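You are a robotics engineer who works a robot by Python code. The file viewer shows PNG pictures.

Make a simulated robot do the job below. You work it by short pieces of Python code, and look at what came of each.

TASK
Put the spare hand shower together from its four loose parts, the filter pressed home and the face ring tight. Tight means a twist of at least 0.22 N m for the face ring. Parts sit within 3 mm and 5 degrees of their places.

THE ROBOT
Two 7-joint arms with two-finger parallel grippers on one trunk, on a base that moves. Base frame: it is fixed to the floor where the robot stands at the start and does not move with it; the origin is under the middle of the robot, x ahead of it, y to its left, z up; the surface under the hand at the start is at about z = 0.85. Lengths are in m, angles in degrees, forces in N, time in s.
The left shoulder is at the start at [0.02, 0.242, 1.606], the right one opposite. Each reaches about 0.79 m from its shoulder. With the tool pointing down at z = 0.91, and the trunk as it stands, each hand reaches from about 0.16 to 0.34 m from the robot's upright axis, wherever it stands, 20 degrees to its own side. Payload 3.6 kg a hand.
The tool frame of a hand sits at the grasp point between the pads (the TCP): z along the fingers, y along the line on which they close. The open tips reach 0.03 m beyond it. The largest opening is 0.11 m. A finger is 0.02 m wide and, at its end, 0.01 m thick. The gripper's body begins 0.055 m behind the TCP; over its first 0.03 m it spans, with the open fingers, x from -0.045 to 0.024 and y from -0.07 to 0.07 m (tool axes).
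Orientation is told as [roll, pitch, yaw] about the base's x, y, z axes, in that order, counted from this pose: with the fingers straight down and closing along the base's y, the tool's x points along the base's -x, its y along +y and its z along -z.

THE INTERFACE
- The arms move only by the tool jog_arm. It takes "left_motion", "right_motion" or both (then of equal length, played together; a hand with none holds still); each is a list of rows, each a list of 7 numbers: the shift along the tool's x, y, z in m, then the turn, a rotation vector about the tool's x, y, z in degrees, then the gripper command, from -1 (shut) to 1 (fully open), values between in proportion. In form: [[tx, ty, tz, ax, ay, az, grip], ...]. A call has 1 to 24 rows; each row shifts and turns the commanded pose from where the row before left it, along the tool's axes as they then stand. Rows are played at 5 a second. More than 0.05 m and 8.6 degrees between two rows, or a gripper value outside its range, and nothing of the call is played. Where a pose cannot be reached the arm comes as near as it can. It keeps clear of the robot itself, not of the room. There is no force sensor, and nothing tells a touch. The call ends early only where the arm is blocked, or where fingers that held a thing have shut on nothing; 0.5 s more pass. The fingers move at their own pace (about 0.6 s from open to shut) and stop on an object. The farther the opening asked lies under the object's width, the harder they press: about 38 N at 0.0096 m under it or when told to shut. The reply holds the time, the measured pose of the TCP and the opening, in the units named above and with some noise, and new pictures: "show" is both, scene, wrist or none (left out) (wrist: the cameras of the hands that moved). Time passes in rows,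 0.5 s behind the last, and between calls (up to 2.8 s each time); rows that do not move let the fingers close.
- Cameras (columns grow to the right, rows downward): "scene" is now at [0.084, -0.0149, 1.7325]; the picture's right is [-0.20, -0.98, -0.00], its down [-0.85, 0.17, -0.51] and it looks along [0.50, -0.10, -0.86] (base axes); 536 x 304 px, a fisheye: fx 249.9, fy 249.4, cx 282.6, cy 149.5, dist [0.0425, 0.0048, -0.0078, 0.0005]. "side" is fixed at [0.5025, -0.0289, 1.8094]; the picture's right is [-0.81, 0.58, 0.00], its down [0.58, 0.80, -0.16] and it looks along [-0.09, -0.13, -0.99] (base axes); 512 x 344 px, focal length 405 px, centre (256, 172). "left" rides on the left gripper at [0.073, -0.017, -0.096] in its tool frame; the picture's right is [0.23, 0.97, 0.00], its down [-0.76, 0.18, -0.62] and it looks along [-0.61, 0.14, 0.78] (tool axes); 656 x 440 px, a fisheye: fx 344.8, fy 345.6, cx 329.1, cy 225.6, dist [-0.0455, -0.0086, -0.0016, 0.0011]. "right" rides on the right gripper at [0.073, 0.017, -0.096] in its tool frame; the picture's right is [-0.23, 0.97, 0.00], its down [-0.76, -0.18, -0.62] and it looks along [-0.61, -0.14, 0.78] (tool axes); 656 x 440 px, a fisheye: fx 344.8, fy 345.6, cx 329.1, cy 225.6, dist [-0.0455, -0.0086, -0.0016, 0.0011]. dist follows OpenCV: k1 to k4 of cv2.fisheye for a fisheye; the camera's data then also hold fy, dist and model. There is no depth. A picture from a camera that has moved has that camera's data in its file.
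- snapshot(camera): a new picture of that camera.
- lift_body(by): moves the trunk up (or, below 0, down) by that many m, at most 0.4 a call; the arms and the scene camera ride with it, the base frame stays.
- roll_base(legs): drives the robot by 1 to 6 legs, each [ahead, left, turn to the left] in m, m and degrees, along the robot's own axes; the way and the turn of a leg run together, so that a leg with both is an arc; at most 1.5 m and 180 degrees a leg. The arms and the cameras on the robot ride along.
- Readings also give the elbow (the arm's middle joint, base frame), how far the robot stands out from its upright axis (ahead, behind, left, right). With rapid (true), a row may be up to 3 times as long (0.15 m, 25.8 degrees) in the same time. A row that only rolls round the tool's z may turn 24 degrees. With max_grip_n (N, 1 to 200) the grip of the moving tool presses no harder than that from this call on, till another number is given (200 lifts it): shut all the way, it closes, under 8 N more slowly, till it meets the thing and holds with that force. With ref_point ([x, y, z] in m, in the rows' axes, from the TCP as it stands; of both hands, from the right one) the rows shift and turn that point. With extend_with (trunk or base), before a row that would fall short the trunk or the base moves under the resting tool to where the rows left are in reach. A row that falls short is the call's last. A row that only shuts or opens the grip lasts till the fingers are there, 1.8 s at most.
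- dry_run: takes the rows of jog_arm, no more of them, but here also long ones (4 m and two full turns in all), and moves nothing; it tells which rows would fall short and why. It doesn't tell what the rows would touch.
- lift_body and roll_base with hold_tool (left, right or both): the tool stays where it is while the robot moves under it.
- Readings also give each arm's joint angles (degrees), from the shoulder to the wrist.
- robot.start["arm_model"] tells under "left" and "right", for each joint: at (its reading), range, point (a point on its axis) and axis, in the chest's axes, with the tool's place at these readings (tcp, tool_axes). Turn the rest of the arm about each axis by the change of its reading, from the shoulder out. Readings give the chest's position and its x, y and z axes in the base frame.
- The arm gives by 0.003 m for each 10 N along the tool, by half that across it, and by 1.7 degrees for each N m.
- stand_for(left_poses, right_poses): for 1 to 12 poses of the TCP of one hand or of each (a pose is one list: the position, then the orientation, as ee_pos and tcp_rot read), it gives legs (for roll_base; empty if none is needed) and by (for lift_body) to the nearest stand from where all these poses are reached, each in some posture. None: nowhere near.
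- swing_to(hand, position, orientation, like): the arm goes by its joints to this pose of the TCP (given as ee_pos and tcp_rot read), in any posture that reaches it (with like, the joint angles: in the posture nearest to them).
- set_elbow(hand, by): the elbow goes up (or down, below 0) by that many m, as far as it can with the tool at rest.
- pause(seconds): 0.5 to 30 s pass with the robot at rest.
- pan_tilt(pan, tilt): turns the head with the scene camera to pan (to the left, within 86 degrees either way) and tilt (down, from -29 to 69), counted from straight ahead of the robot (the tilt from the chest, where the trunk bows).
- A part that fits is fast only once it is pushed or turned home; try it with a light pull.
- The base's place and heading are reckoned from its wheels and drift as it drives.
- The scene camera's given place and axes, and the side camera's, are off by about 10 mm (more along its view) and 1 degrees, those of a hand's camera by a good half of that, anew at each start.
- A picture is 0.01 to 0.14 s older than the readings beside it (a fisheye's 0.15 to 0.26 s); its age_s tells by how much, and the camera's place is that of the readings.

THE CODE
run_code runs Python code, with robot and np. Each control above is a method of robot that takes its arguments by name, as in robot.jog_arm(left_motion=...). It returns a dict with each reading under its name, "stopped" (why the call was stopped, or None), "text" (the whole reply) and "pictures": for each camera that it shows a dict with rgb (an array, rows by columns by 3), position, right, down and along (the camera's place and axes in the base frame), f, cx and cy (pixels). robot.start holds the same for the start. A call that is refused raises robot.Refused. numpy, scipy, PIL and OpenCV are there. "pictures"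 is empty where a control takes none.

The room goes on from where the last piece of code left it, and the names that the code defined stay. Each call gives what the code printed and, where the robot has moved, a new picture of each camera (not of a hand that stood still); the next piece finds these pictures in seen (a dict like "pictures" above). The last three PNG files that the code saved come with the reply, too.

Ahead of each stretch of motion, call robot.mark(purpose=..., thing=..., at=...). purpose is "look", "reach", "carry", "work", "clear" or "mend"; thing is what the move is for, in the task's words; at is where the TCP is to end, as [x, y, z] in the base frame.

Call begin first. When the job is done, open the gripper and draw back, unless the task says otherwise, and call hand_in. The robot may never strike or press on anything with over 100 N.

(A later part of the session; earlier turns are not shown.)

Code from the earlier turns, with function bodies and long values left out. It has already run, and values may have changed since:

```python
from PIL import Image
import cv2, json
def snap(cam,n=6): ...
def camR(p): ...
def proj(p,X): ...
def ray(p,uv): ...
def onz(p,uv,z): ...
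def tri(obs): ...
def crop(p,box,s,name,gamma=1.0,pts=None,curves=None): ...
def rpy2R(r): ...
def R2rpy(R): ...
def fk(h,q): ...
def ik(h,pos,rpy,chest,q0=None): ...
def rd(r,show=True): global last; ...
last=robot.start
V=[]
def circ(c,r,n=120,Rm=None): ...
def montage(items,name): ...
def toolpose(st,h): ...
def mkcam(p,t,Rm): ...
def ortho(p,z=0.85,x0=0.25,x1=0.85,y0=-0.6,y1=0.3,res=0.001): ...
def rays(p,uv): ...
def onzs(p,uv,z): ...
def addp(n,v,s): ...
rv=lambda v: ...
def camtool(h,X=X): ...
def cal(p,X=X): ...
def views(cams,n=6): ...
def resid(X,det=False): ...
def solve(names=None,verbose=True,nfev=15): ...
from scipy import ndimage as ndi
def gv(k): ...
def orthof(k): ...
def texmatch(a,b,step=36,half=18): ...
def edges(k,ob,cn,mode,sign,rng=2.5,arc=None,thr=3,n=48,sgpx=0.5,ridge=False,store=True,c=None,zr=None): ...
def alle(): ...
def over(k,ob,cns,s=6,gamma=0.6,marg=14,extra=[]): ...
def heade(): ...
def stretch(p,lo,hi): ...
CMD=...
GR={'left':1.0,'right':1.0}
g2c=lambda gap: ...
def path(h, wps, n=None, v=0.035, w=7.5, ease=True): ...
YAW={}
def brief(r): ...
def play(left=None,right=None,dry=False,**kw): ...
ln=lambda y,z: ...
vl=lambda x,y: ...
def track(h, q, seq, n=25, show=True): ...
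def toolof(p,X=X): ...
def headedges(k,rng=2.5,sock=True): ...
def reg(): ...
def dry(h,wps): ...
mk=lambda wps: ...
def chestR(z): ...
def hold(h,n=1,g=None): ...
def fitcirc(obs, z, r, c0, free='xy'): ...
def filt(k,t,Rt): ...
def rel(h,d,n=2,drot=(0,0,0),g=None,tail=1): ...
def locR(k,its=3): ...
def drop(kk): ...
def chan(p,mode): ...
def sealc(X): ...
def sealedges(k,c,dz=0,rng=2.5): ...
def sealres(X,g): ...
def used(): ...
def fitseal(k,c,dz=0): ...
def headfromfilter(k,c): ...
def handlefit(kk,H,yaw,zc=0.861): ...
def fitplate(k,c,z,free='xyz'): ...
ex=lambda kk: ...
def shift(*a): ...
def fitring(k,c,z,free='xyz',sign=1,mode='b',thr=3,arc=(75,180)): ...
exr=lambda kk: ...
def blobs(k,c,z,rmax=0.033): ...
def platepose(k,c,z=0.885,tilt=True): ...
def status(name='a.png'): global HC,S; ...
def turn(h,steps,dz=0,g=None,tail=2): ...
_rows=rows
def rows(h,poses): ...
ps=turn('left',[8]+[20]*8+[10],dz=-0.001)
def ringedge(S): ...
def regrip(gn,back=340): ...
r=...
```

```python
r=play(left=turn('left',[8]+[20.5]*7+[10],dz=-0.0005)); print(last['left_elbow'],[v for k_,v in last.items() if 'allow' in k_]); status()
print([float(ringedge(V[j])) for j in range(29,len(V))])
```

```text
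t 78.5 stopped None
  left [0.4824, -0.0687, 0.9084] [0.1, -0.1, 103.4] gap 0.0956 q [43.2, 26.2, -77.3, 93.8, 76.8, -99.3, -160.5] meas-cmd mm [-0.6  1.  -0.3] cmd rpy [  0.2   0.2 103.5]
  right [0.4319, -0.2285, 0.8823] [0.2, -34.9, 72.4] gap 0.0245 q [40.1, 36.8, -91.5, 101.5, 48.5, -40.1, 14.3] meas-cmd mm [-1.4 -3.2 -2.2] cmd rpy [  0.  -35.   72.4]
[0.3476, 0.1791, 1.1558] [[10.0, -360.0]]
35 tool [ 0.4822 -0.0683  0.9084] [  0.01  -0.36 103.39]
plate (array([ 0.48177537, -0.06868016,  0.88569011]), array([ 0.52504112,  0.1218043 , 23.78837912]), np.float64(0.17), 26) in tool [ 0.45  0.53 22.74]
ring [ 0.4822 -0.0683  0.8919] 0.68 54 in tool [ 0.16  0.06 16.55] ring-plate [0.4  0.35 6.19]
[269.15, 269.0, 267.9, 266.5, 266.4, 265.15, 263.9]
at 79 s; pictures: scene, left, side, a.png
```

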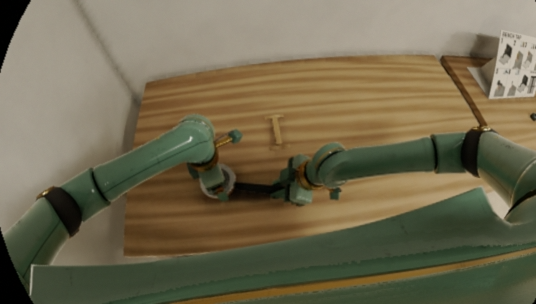

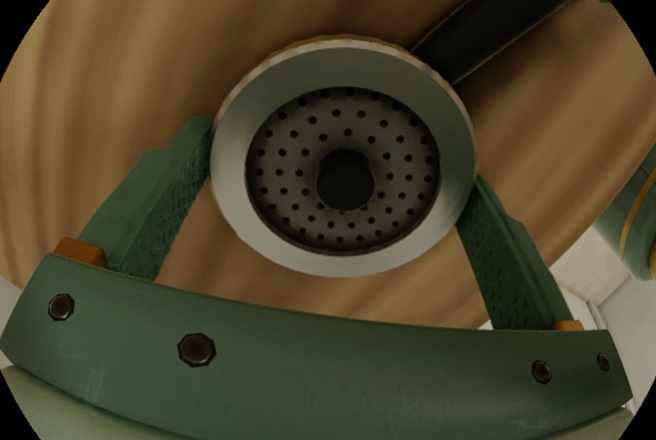

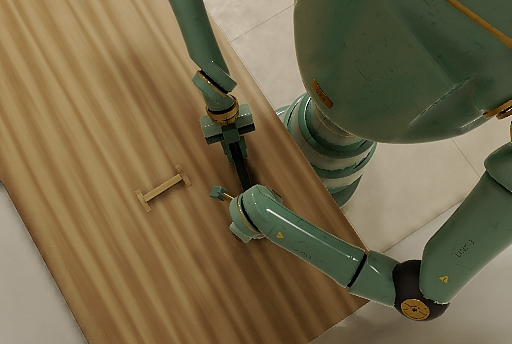

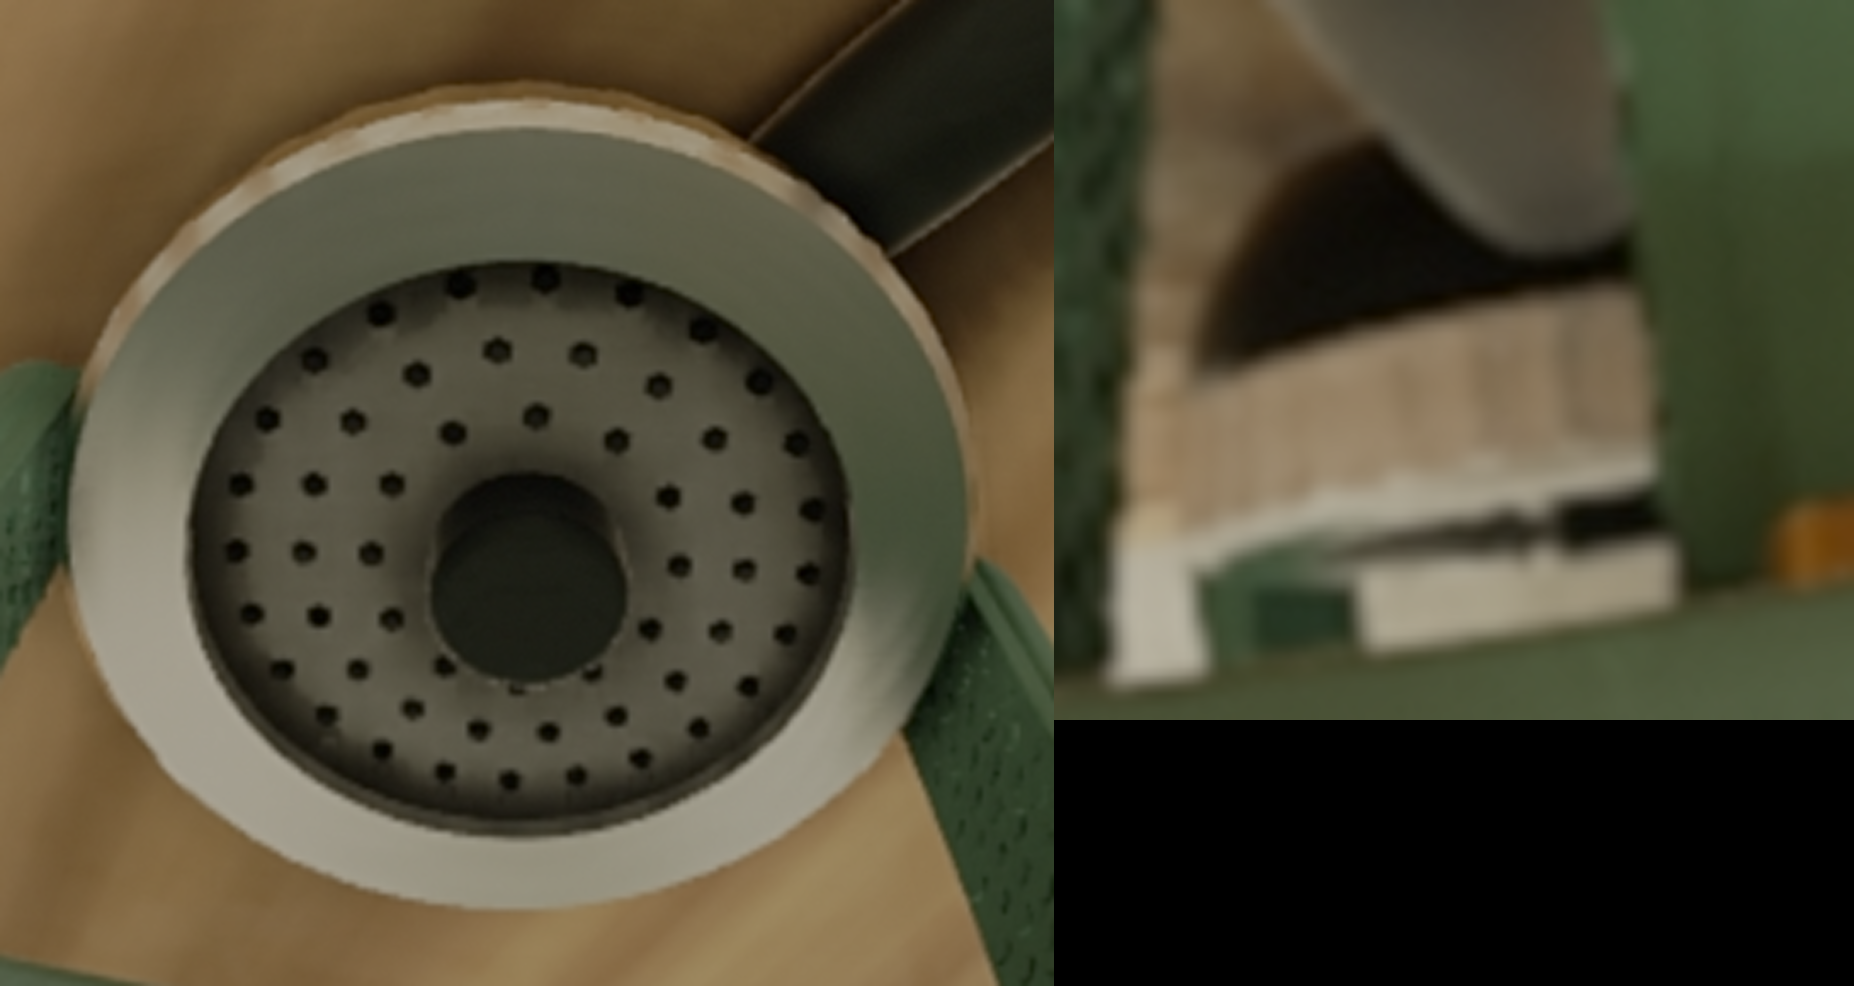

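```python
r=regrip(8,340); status('b.png')
if not r['stopped'] and r['left_finger_gap']>0.09:
    r=play(left=turn('left',[8]+[20]*9+[10],dz=-0.001)); status()
print([float(ringedge(V[j])) for j in range(29,len(V))])
```

```text
t 84.7 stopped None
  left [0.4833, -0.0696, 0.91] [0.2, 0.1, 83.8] gap 0.0956 q [10.7, 0.2, -25.4, 94.2, 50.0, -128.1, 155.6] meas-cmd mm [0.3 0.1 0.1] cmd rpy [ 0.1  0.2 83.5]
  right [0.4319, -0.2285, 0.8824] [0.3, -35.2, 72.5] gap 0.0245 q [40.2, 36.8, -91.6, 101.5, 48.6, -39.7, 13.9] meas-cmd mm [-1.4 -3.2 -2.1] cmd rpy [  0.  -35.   72.4]
[0.2209, 0.0567, 1.0688] [0.429, 0.319, 0.302, 0.469] [[350.0, -20.0]]
36 tool [ 0.4827 -0.069   0.909 ] [ 0.17  0.01 83.76]
plate (array([ 0.48221494, -0.0690561 ,  0.88588397]), array([ 0.46802427,  0.0616372 , 24.38272778]), np.float64(0.13), 25) in tool [ 0.12  0.38 23.12]
ring [ 0.4826 -0.0687  0.892 ] 0.7 56 in tool [-0.29  0.07 17.01] ring-plate [0.37 0.37 6.11]
t 87.5 stopped None
  left [0.484, -0.0692, 0.9088] [-0.2, 0.1, -114.5] gap 0.0956 q [33.5, 23.1, -63.7, 94.0, 73.1, -108.7, -21.4] meas-cmd mm [ 1.   0.5 -0.1] cmd rpy [  -0.    -0.2 -114.5]
  right [0.4319, -0.2285, 0.8824] [0.2, -35.0, 72.4] gap 0.0245 q [40.2, 36.8, -91.6, 101.5, 48.6, -39.9, 14.1] meas-cmd mm [-1.4 -3.2 -2.1] cmd rpy [  0.  -35.   72.4]
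37 tool [ 0.4831 -0.0693  0.9085] [  -0.17   -0.01 -114.47]
plate (array([ 0.48255299, -0.0706441 ,  0.88620728]), array([-0.08937283, -0.06369891, 24.47376343]), np.float64(0.18), 26) in tool [-1.42  0.08 22.33]
ring [ 0.4829 -0.0698  0.8912] 0.63 56 in tool [-0.57  0.01 17.29] ring-plate [0.3  0.81 5.04]
[269.15, 269.0, 267.9, 266.5, 266.4, 265.15, 263.9, 263.9, 262.8]
at 88 s; pictures: scene, left, side, b.png, a.png
```

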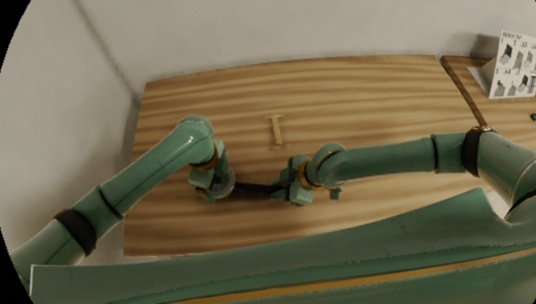

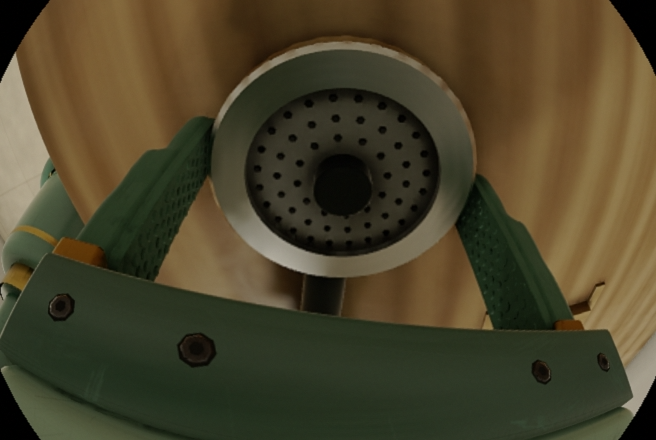

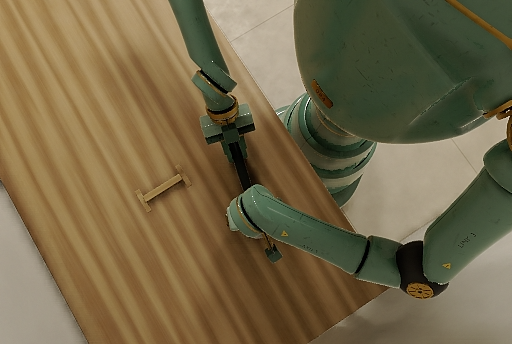

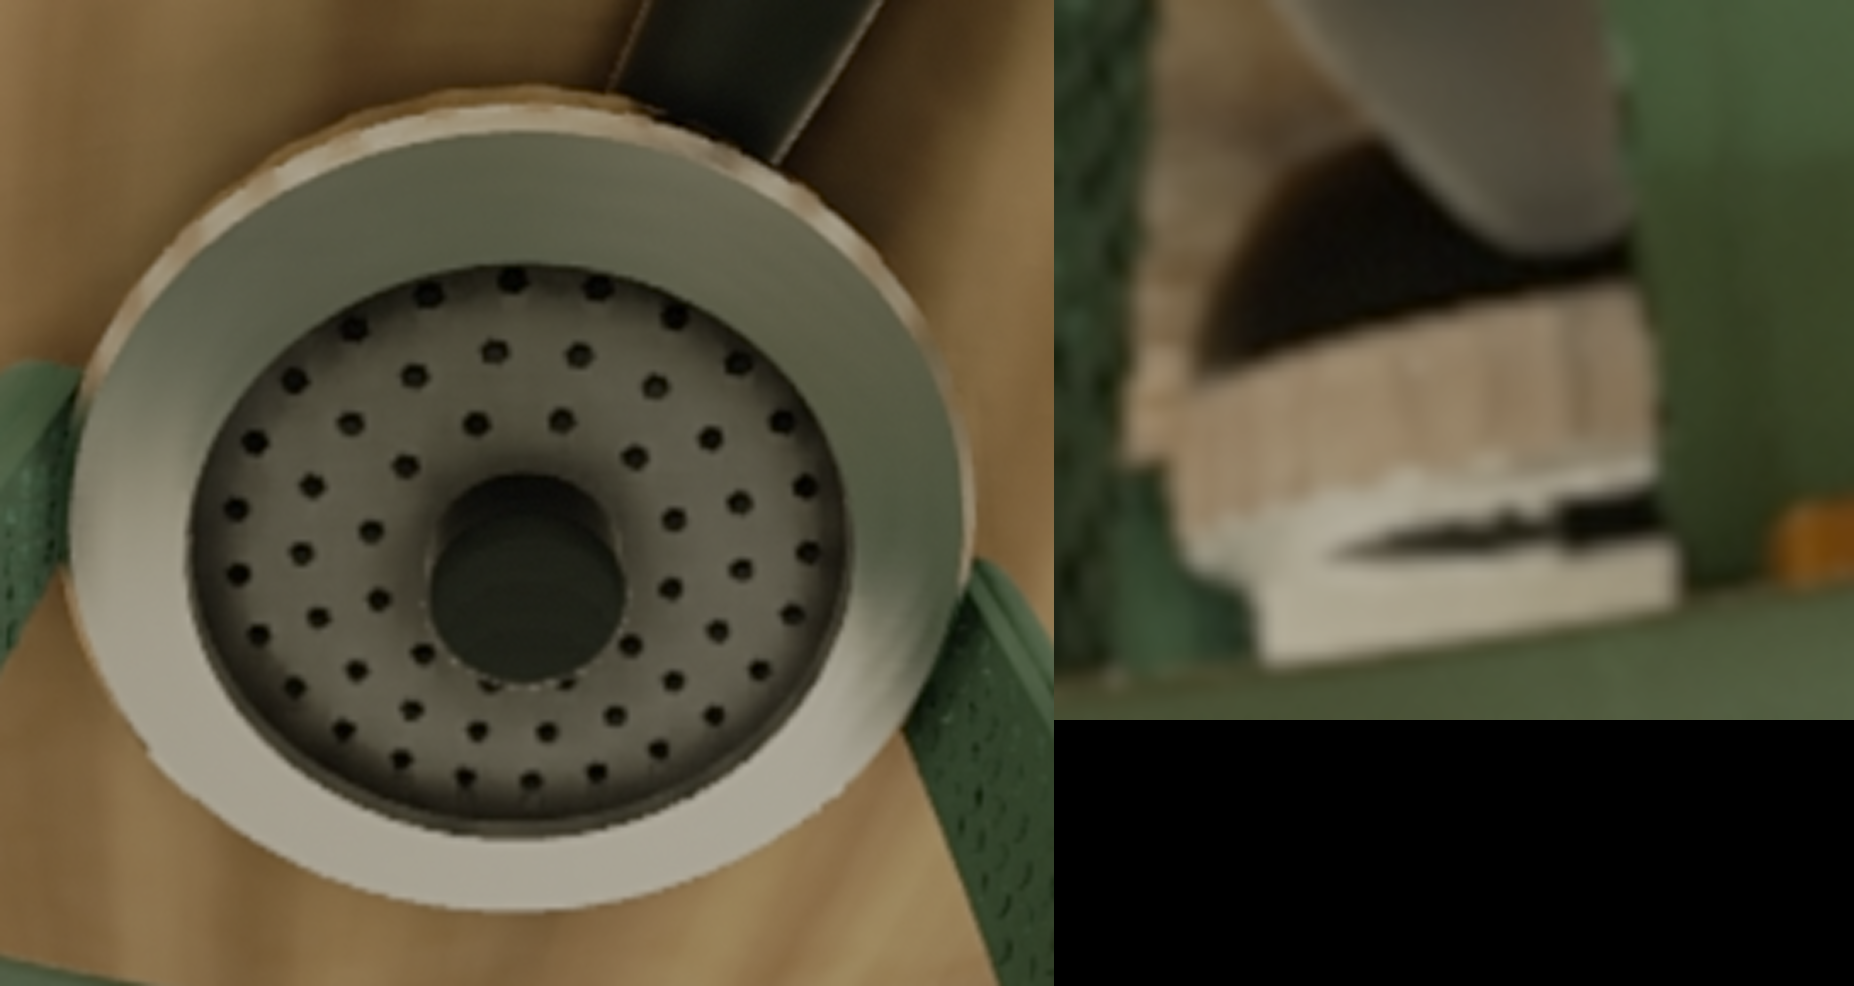

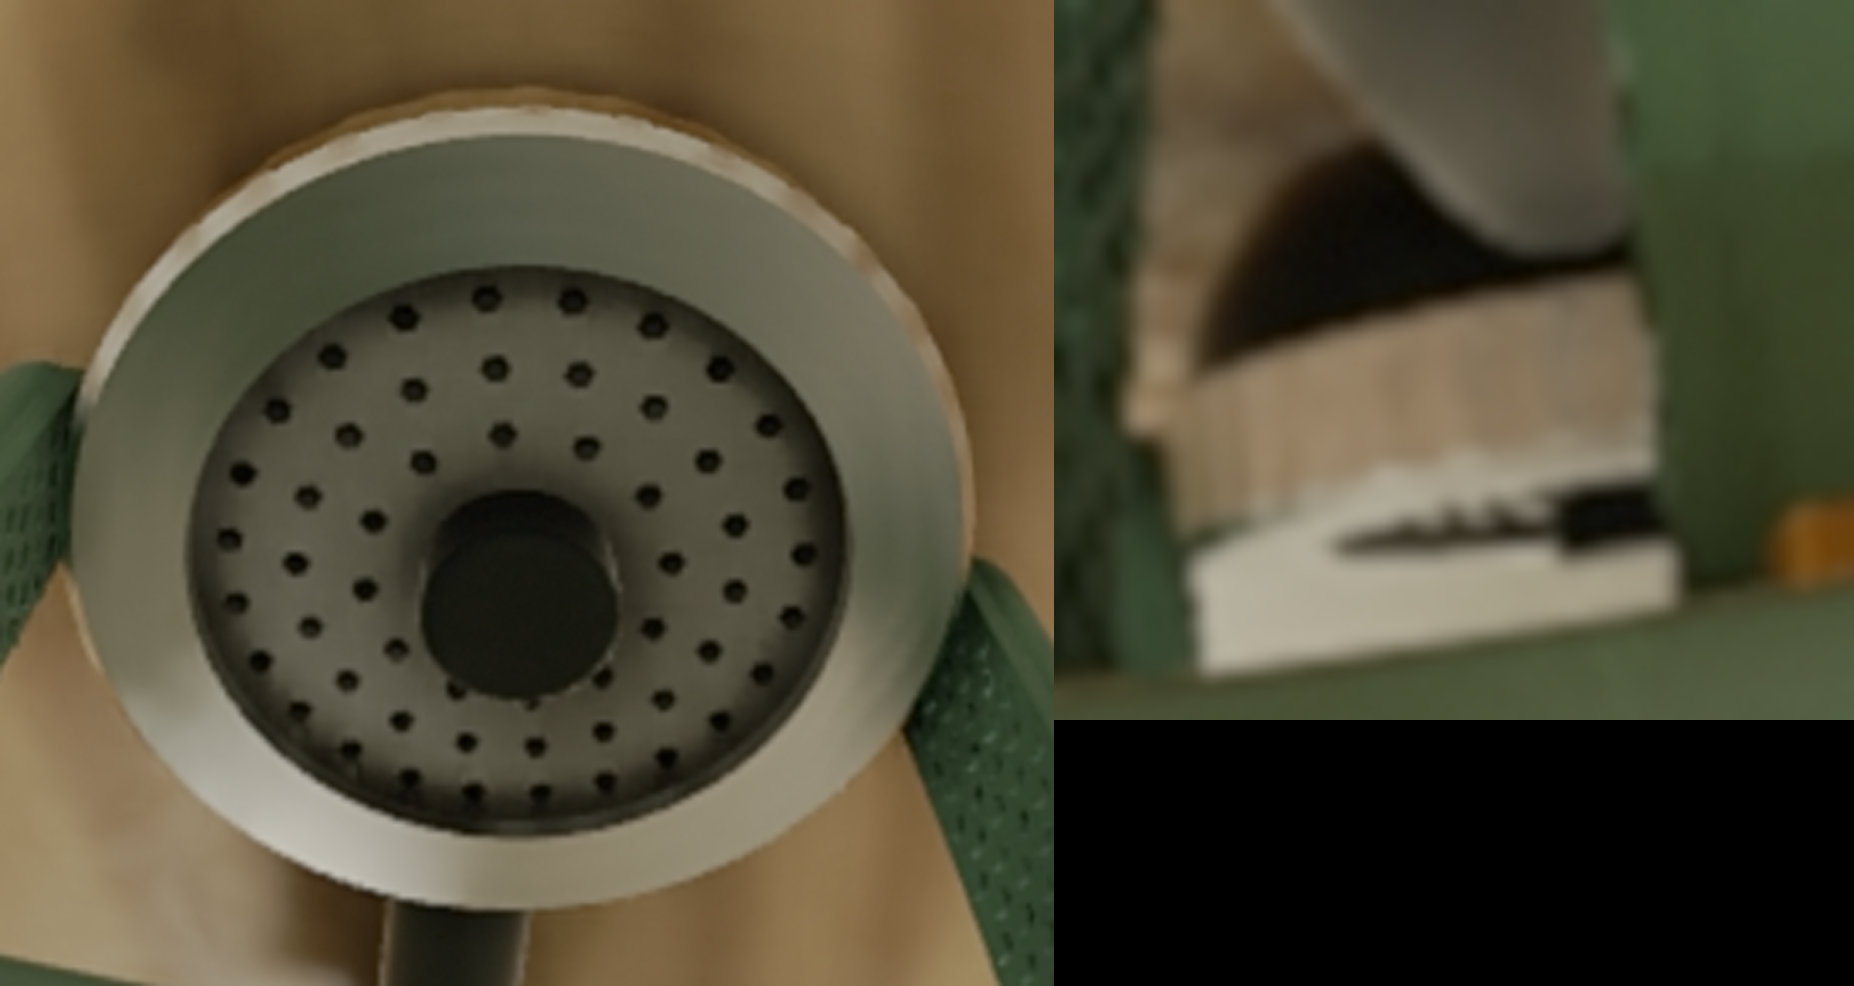

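```python
r=play(left=turn('left',[8]+[18]*7+[8],dz=-0.0015)); print([v for k_,v in last.items() if 'allow' in k_]); status()
print([float(ringedge(V[j])) for j in range(29,len(V))])
```

```text
t 89.8 stopped None
  left [0.4832, -0.0695, 0.9076] [0.1, -0.1, 103.3] gap 0.0956 q [43.6, 26.3, -77.9, 93.8, 76.9, -98.7, -160.4] meas-cmd mm [0.2 0.2 0.2] cmd rpy [  0.2   0.2 103.5]
  right [0.432, -0.2283, 0.8823] [0.4, -34.9, 72.3] gap 0.0245 q [40.2, 36.8, -91.5, 101.6, 48.6, -40.3, 14.4] meas-cmd mm [-1.3 -3.  -2.2] cmd rpy [  0.  -35.   72.4]
[[10.0, -360.0]]
38 tool [ 0.4829 -0.0696  0.9071] [ -0.08  -0.15 103.35]
plate (array([ 0.48230673, -0.06942995,  0.88543634]), array([ 0.46385916,  0.17503869, 23.6918855 ]), np.float64(0.14), 25) in tool [-0.22  0.57 21.67]
ring [ 0.4828 -0.0691  0.8897] 0.69 56 in tool [-0.45  0.04 17.37] ring-plate [0.45 0.33 4.3 ]
[269.15, 269.0, 267.9, 266.5, 266.4, 265.15, 263.9, 263.9, 262.8, 261.9]
at 90 s; pictures: scene, left, side, a.png
```

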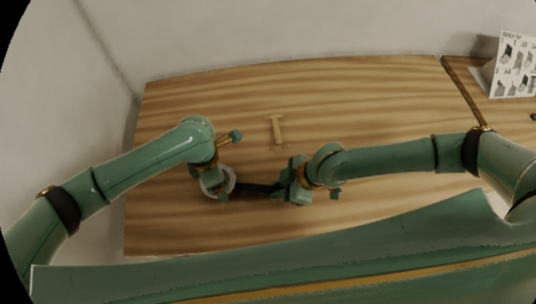

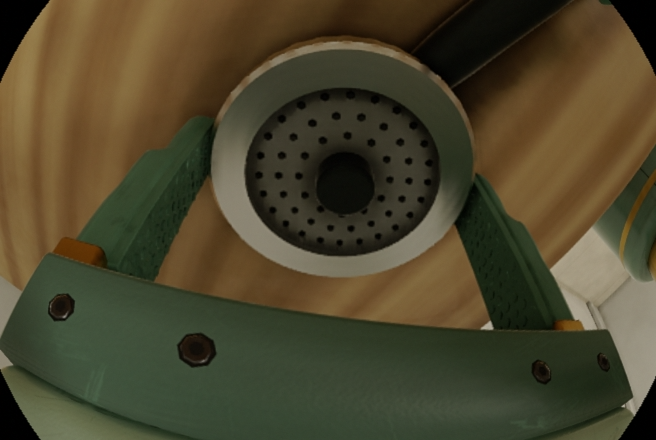

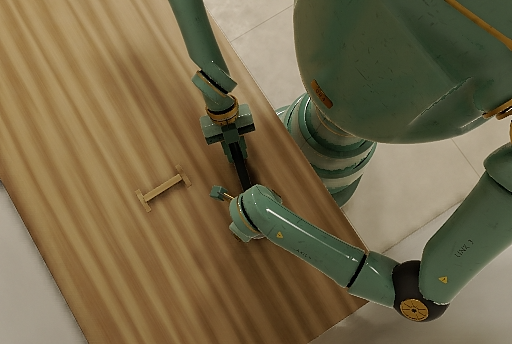

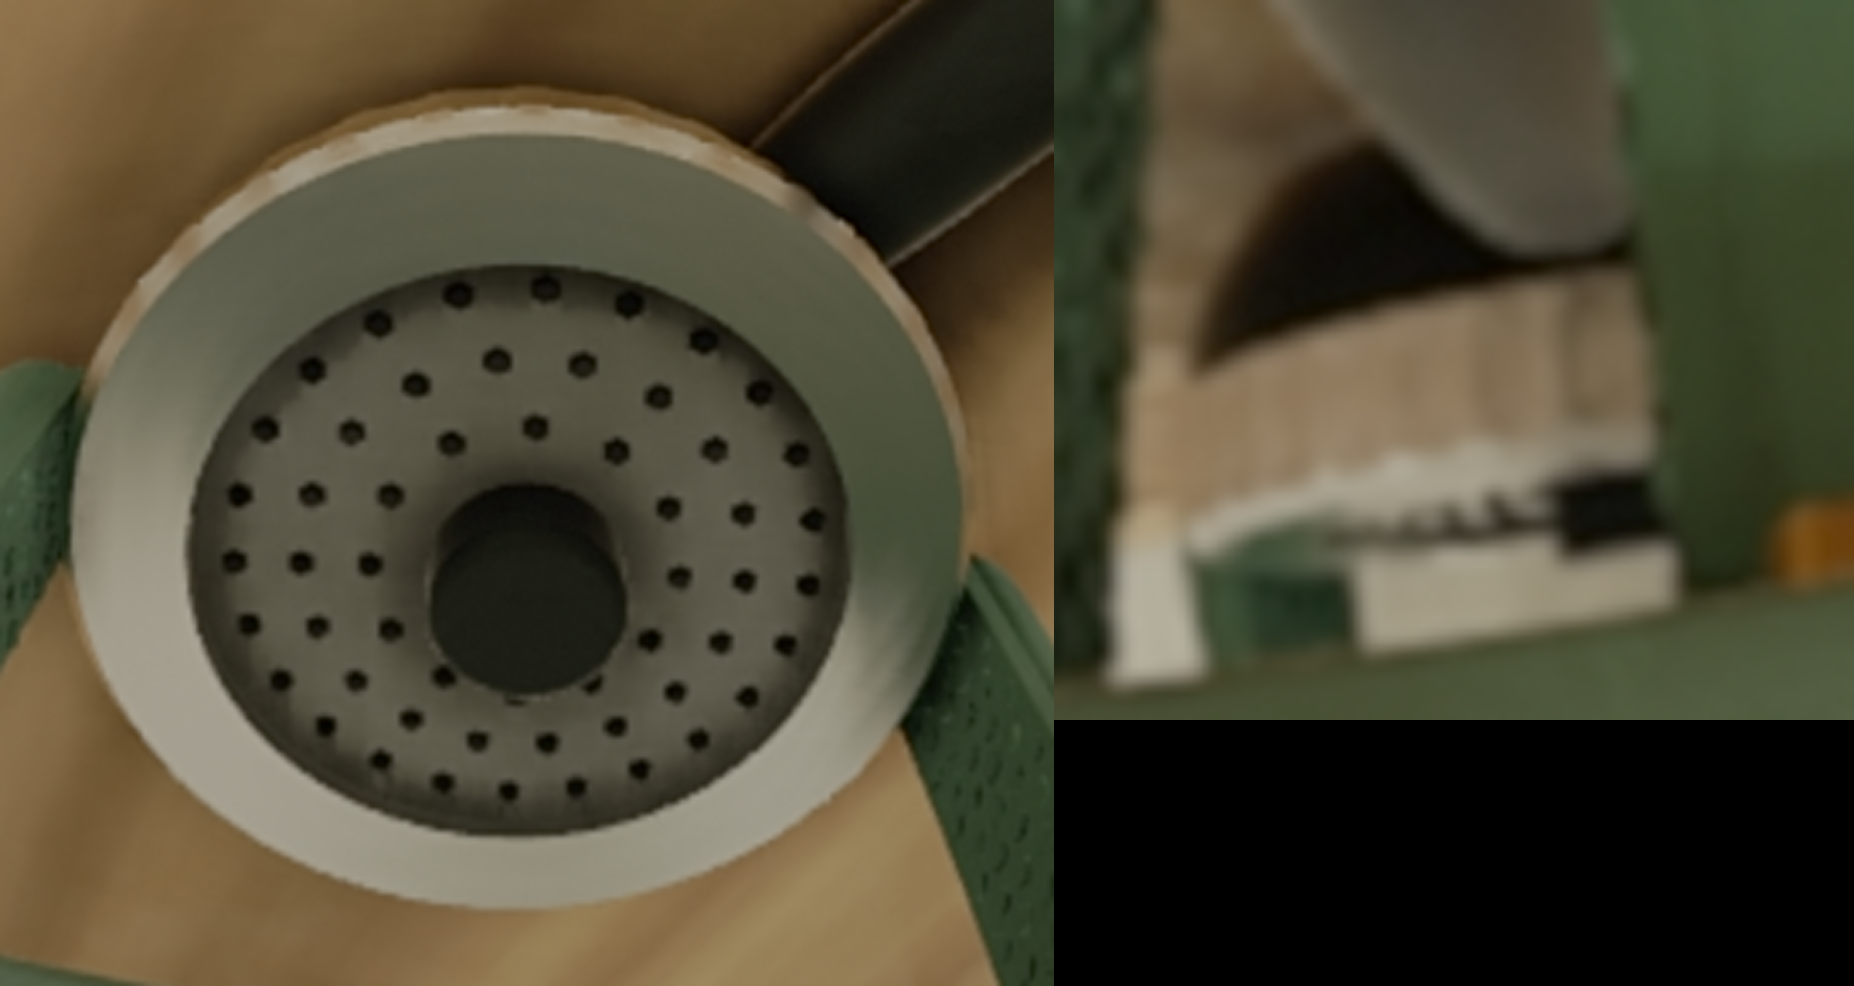

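```python
r=regrip(8,290); status('b.png')
def lag(): return round(((last['left_tcp_rot'][2]-YAW['left']+180)%360-180),2)
print('lag',lag())
if not r['stopped'] and r['left_finger_gap']>0.09:
    r=play(left=turn('left',[8]+[14]*4+[6],dz=-0.0012)); status(); print('lag',lag())
print([float(ringedge(V[j])) for j in range(29,len(V))])
```

```text
t 94.8 stopped None
  left [0.4826, -0.0692, 0.909] [0.3, 0.2, 33.6] gap 0.0955 q [17.8, 10.9, -39.2, 94.0, 61.7, -124.0, 116.6] meas-cmd mm [-0.4  0.5  0.4] cmd rpy [-0.1  0.2 33.5]
  right [0.432, -0.2282, 0.8823] [0.4, -34.9, 72.3] gap 0.0245 q [40.2, 36.7, -91.6, 101.5, 48.7, -40.2, 14.2] meas-cmd mm [-1.3 -2.9 -2.2] cmd rpy [  0.  -35.   72.4]
[0.2533, 0.1079, 1.0796] [0.417, 0.319, 0.352, 0.468] [[300.0, -70.0]]
39 tool [ 0.4827 -0.0689  0.9099] [ 0.27 -0.05 33.51]
plate (array([ 0.4832434 , -0.06861921,  0.8858921 ]), array([ 0.29412742, -0.23913082, 24.25286989]), np.float64(0.16), 23) in tool [-0.6  -0.18 23.98]
ring [ 0.4833 -0.0682  0.8902] 0.35 56 in tool [-0.87  0.13 19.64] ring-plate [0.06 0.39 4.33]
lag 0.1
t 96.5 stopped None
  left [0.483, -0.0698, 0.9073] [0.1, 0.2, -35.9] gap 0.0943 q [25.8, 18.6, -52.4, 93.7, 68.6, -115.9, 53.3] meas-cmd mm [-0.  -0.1 -0.1] cmd rpy [ -0.2  -0.  -36.5]
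  right [0.4322, -0.2283, 0.8827] [0.3, -34.9, 71.9] gap 0.0246 q [39.8, 36.8, -91.2, 101.7, 48.1, -40.4, 15.0] meas-cmd mm [-1.1 -3.  -1.8] cmd rpy [  0.  -35.   72.4]
40 tool [ 0.4834 -0.0697  0.9077] [  0.06   0.11 -35.9 ]
plate (array([ 0.48339999, -0.06771752,  0.88590504]), array([ 1.99974598,  6.30559769, 33.86235262]), np.float64(5.02), 23) in tool [ 1.1   1.55 21.81]
ring [ 0.4857 -0.0712  0.8895] 0.36 56 in tool [-2.83  0.12 18.23] ring-plate [ 2.34 -3.48  3.56]
lag 0.6
[269.15, 269.0, 267.9, 266.5, 266.4, 265.15, 263.9, 263.9, 262.8, 261.9, 261.65, 261.3]
at 97 s; pictures: scene, left, side, b.png, a.png
```

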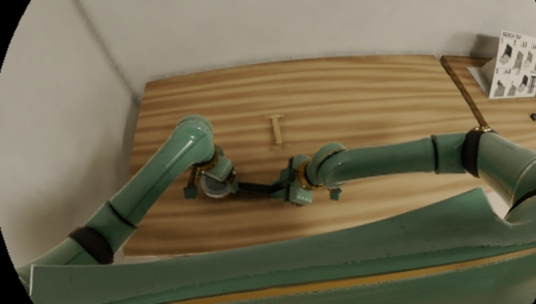

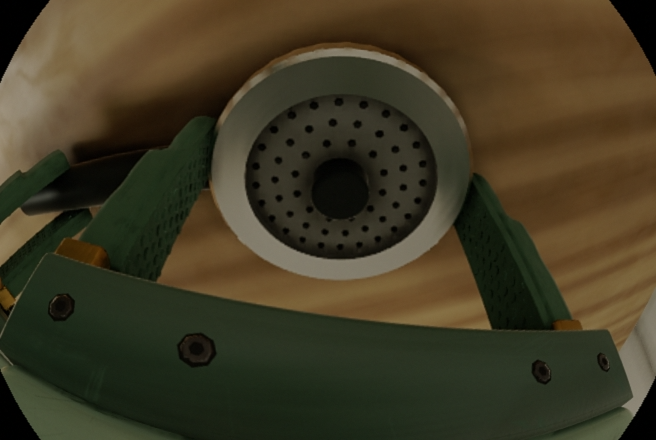

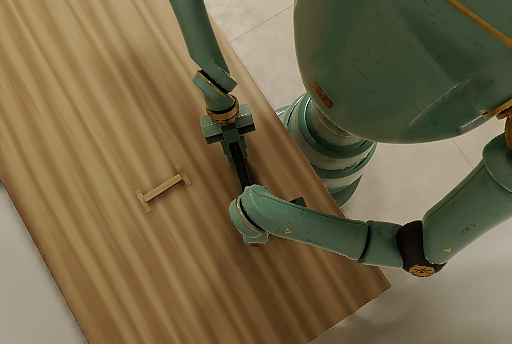

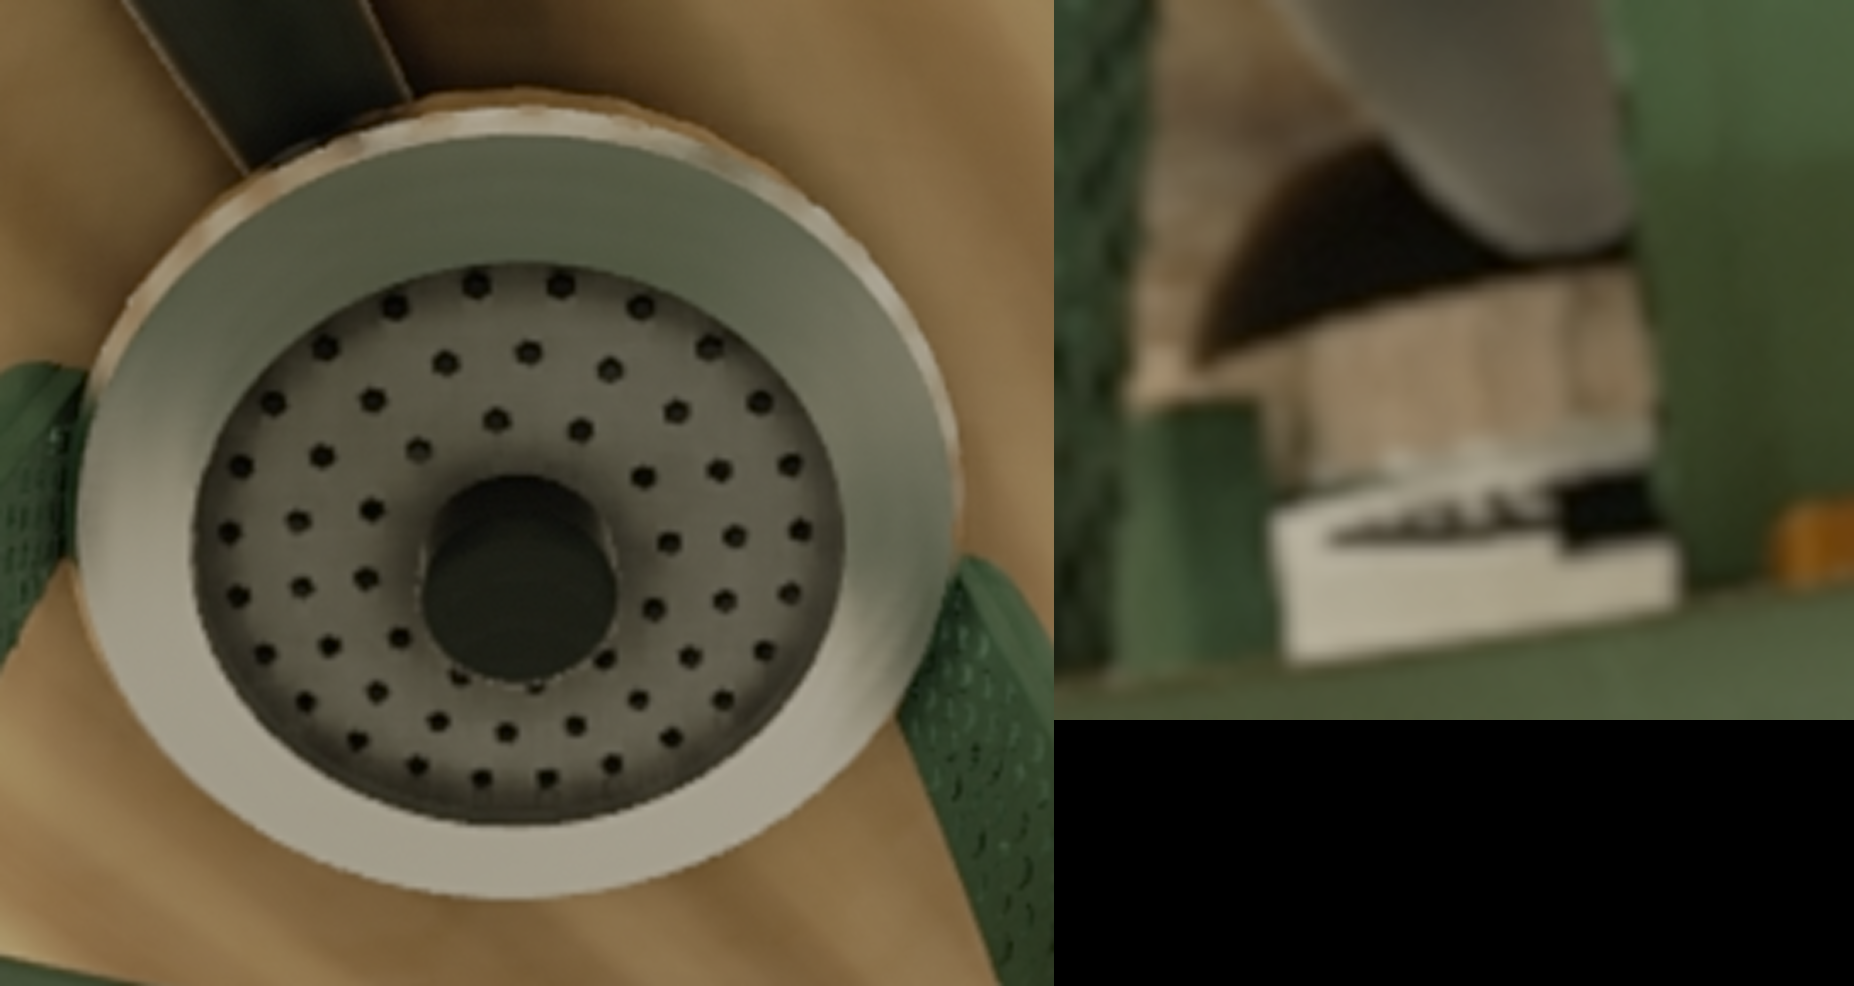

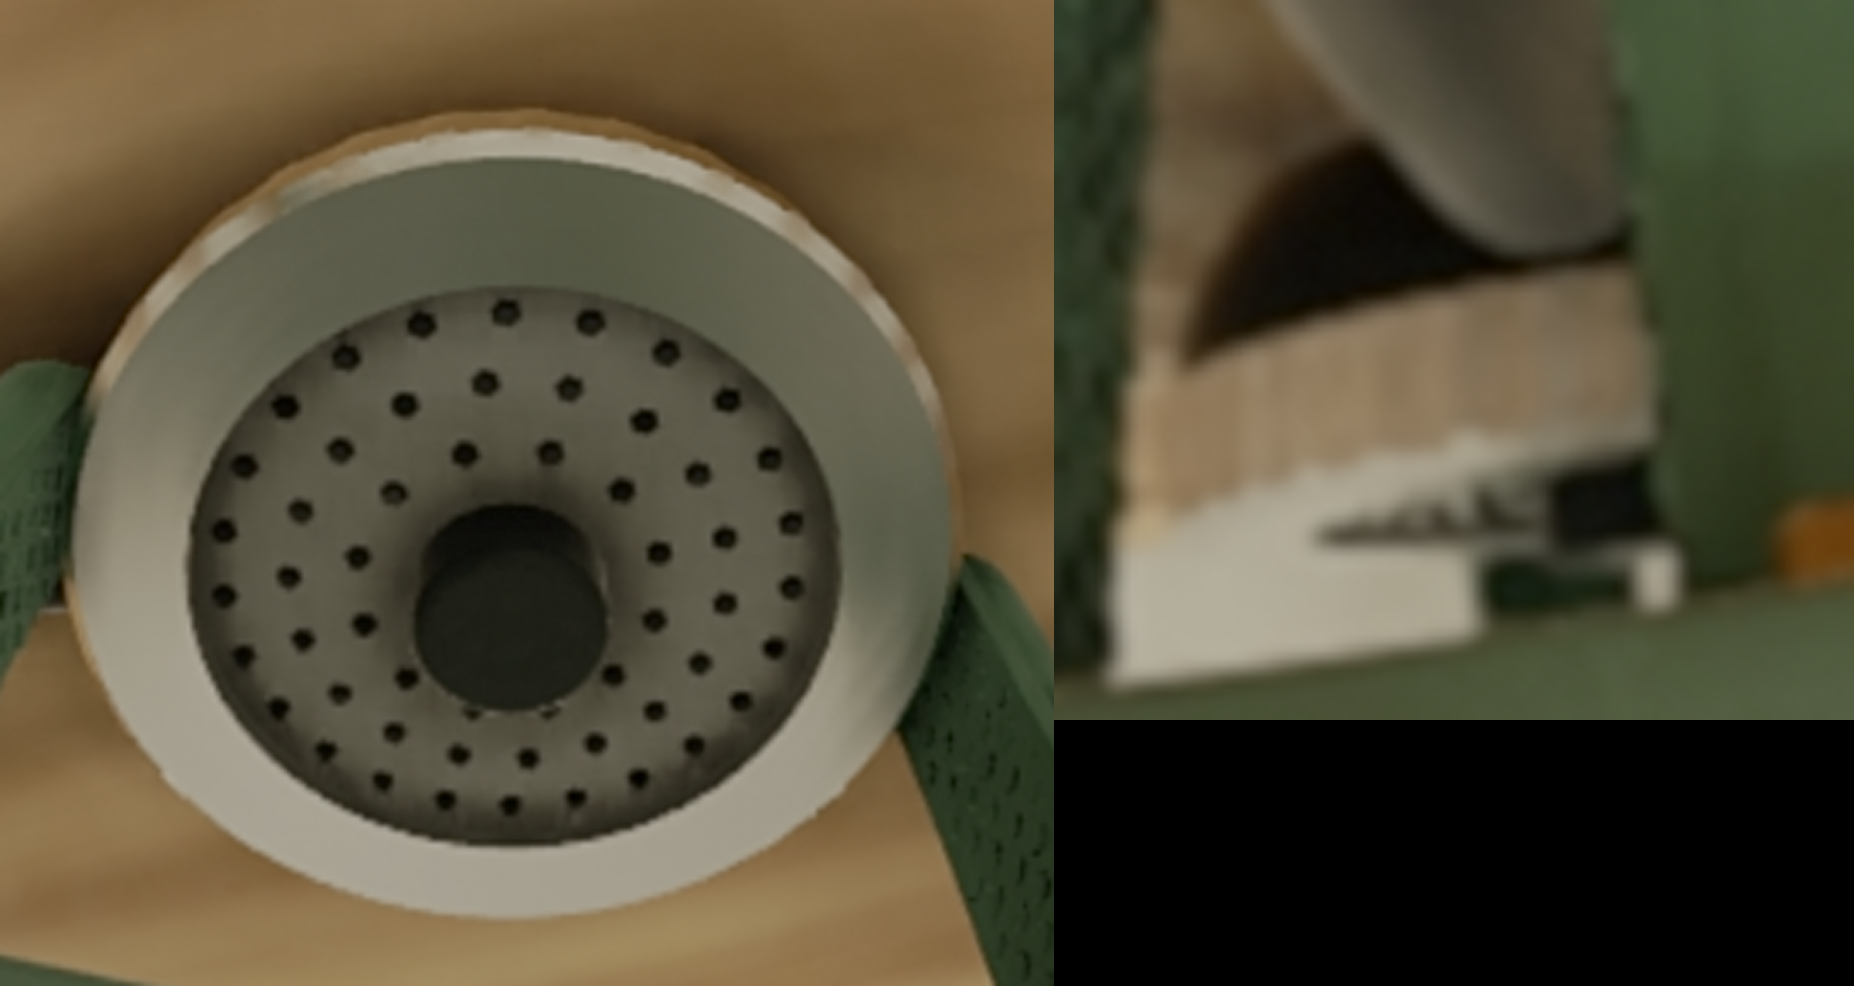

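```python
HC=np.array([0.4855,-0.0712]); print(platepose((40,'left'),HC))
r=play(left=turn('left',[2,2],tail=2),max_grip_n=13); status(); print('lag',lag())
```

```text
(array([ 0.4856651 , -0.07180606,  0.88547203]), array([ 0.03577683, -0.44081835, 23.09049047]), np.float64(0.13), 24)
t 97.4 stopped None
  left [0.4817, -0.0687, 0.9067] [0.0, 0.1, -39.9] gap 0.0942 q [26.1, 19.1, -53.0, 94.0, 68.8, -115.3, 49.6] meas-cmd mm [-1.3  1.  -0.7] cmd rpy [ -0.2  -0.  -40.5]
  right [0.4321, -0.2284, 0.8827] [0.3, -34.9, 72.0] gap 0.0246 q [39.9, 36.8, -91.3, 101.7, 48.2, -40.4, 14.8] meas-cmd mm [-1.2 -3.1 -1.8] cmd rpy [  0.  -35.   72.4]
41 tool [ 0.482  -0.0688  0.9071] [ -0.02   0.05 -39.84]
plate (array([ 0.48445982, -0.07134574,  0.88492947]), array([-0.0453638 , -0.40104066, 23.51185819]), np.float64(0.12), 23) in tool [-3.54 -0.4  22.15]
ring [ 0.4846 -0.0707  0.8889] 0.33 56 in tool [-3.27  0.21 18.2 ] ring-plate [0.18 0.64 3.95]
lag 0.6
at 97 s; pictures: scene, left, side, a.png
```

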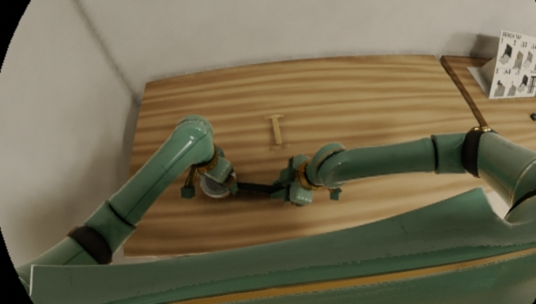

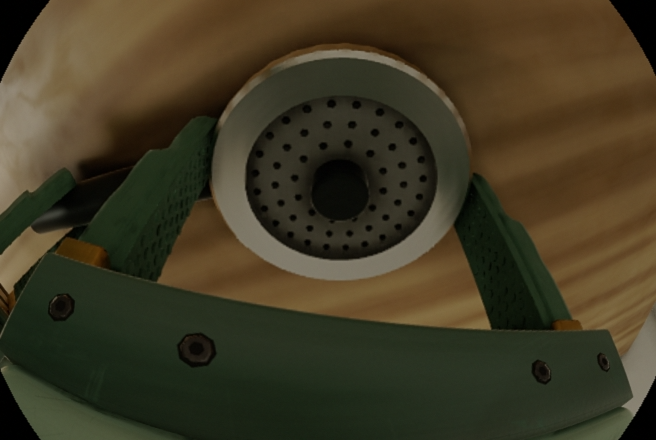

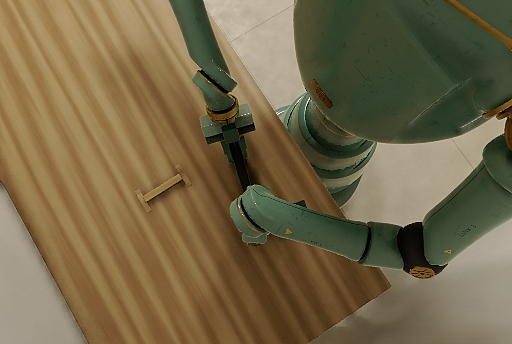

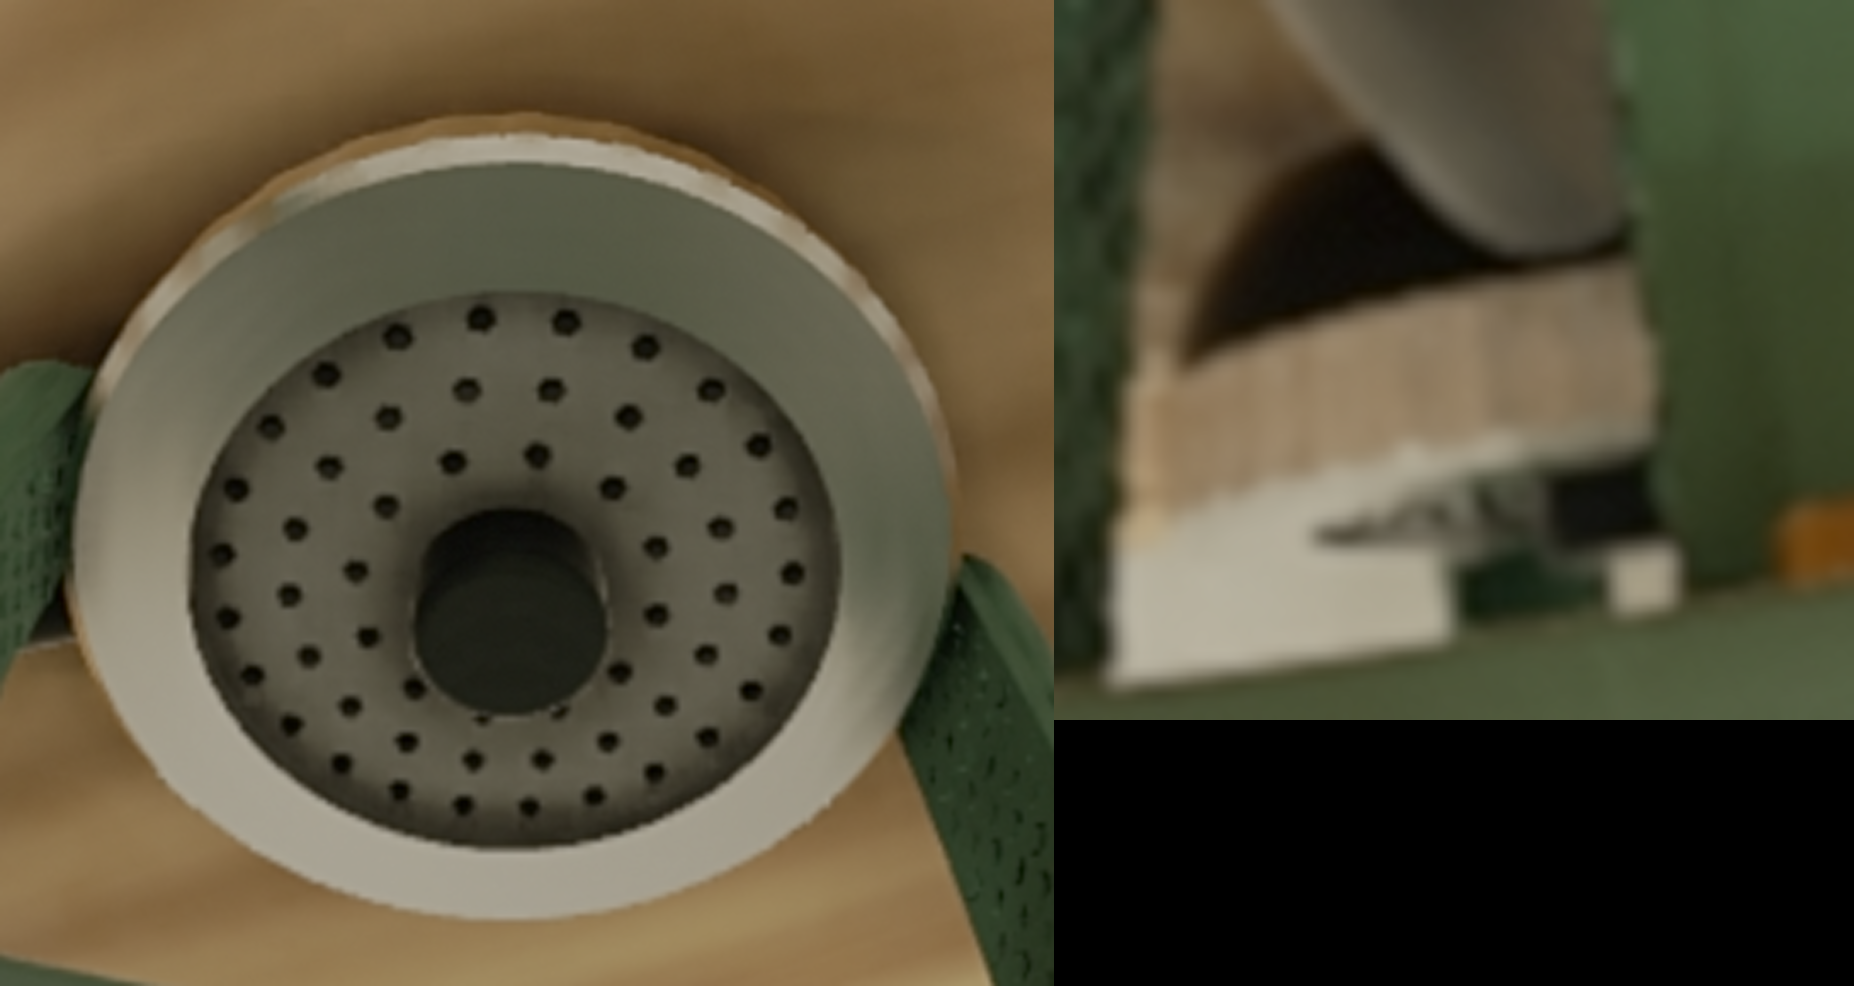

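```python
r=play(left=turn('left',[4,4,4],tail=1)); status(); print('lag',lag())
def unwrap(j):
    k=(j,'left'); t,Rt=toolof(V[j]['left']); rc,e,n=fitring(k,t[:2]+(Rt@[-0.002,0,0])[:2],t[2]-0.018,sign=0,mode='g',thr=2); p=gv(k)
    a=np.radians(np.arange(-70,70,0.1)); rr=np.arange(0.044,0.053,0.0001); A,R__=np.meshgrid(a,rr)
    uv=proj(p,np.c_[(R__*np.cos(A)).ravel(),(R__*np.sin(A)).ravel(),0*A.ravel()]@Rt.T+rc).astype(np.float32)
    return cv2.remap(p['rgbf'].astype(np.float32),uv[:,0].reshape(A.shape),uv[:,1].reshape(A.shape),cv2.INTER_CUBIC)
Image.fromarray(np.clip(np.vstack([unwrap(j) for j in range(36,len(V))])*1.8,0,255).astype(np.uint8)).save('b.png')
```

```text
t 98.4 stopped None
  left [0.4832, -0.0669, 0.9073] [0.0, 0.5, -51.3] gap 0.0953 q [27.6, 19.9, -54.9, 93.6, 69.9, -114.5, 38.9] meas-cmd mm [ 0.2  2.8 -0.1] cmd rpy [ -0.2  -0.1 -52.5]
  right [0.4322, -0.2299, 0.8828] [0.4, -34.6, 71.5] gap 0.0251 q [39.7, 37.0, -91.1, 101.9, 48.0, -40.8, 15.4] meas-cmd mm [-1.1 -4.6 -1.7] cmd rpy [  0.  -35.   72.4]
42 tool [ 0.4839 -0.0679  0.9074] [  0.04   0.44 -51.25]
plate (array([ 0.48409679, -0.07060326,  0.88332305]), array([-0.42375602, -0.5359236 , 19.57664671]), np.float64(3.11), 22) in tool [-2.38 -1.57 24.05]
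ring [ 0.4895 -0.0744  0.8891] 0.34 56 in tool [-8.72  0.3  18.18] ring-plate [ 5.45 -3.82  5.82]
lag 1.2
at 98 s; pictures: scene, left, side, a.png, b.png
```

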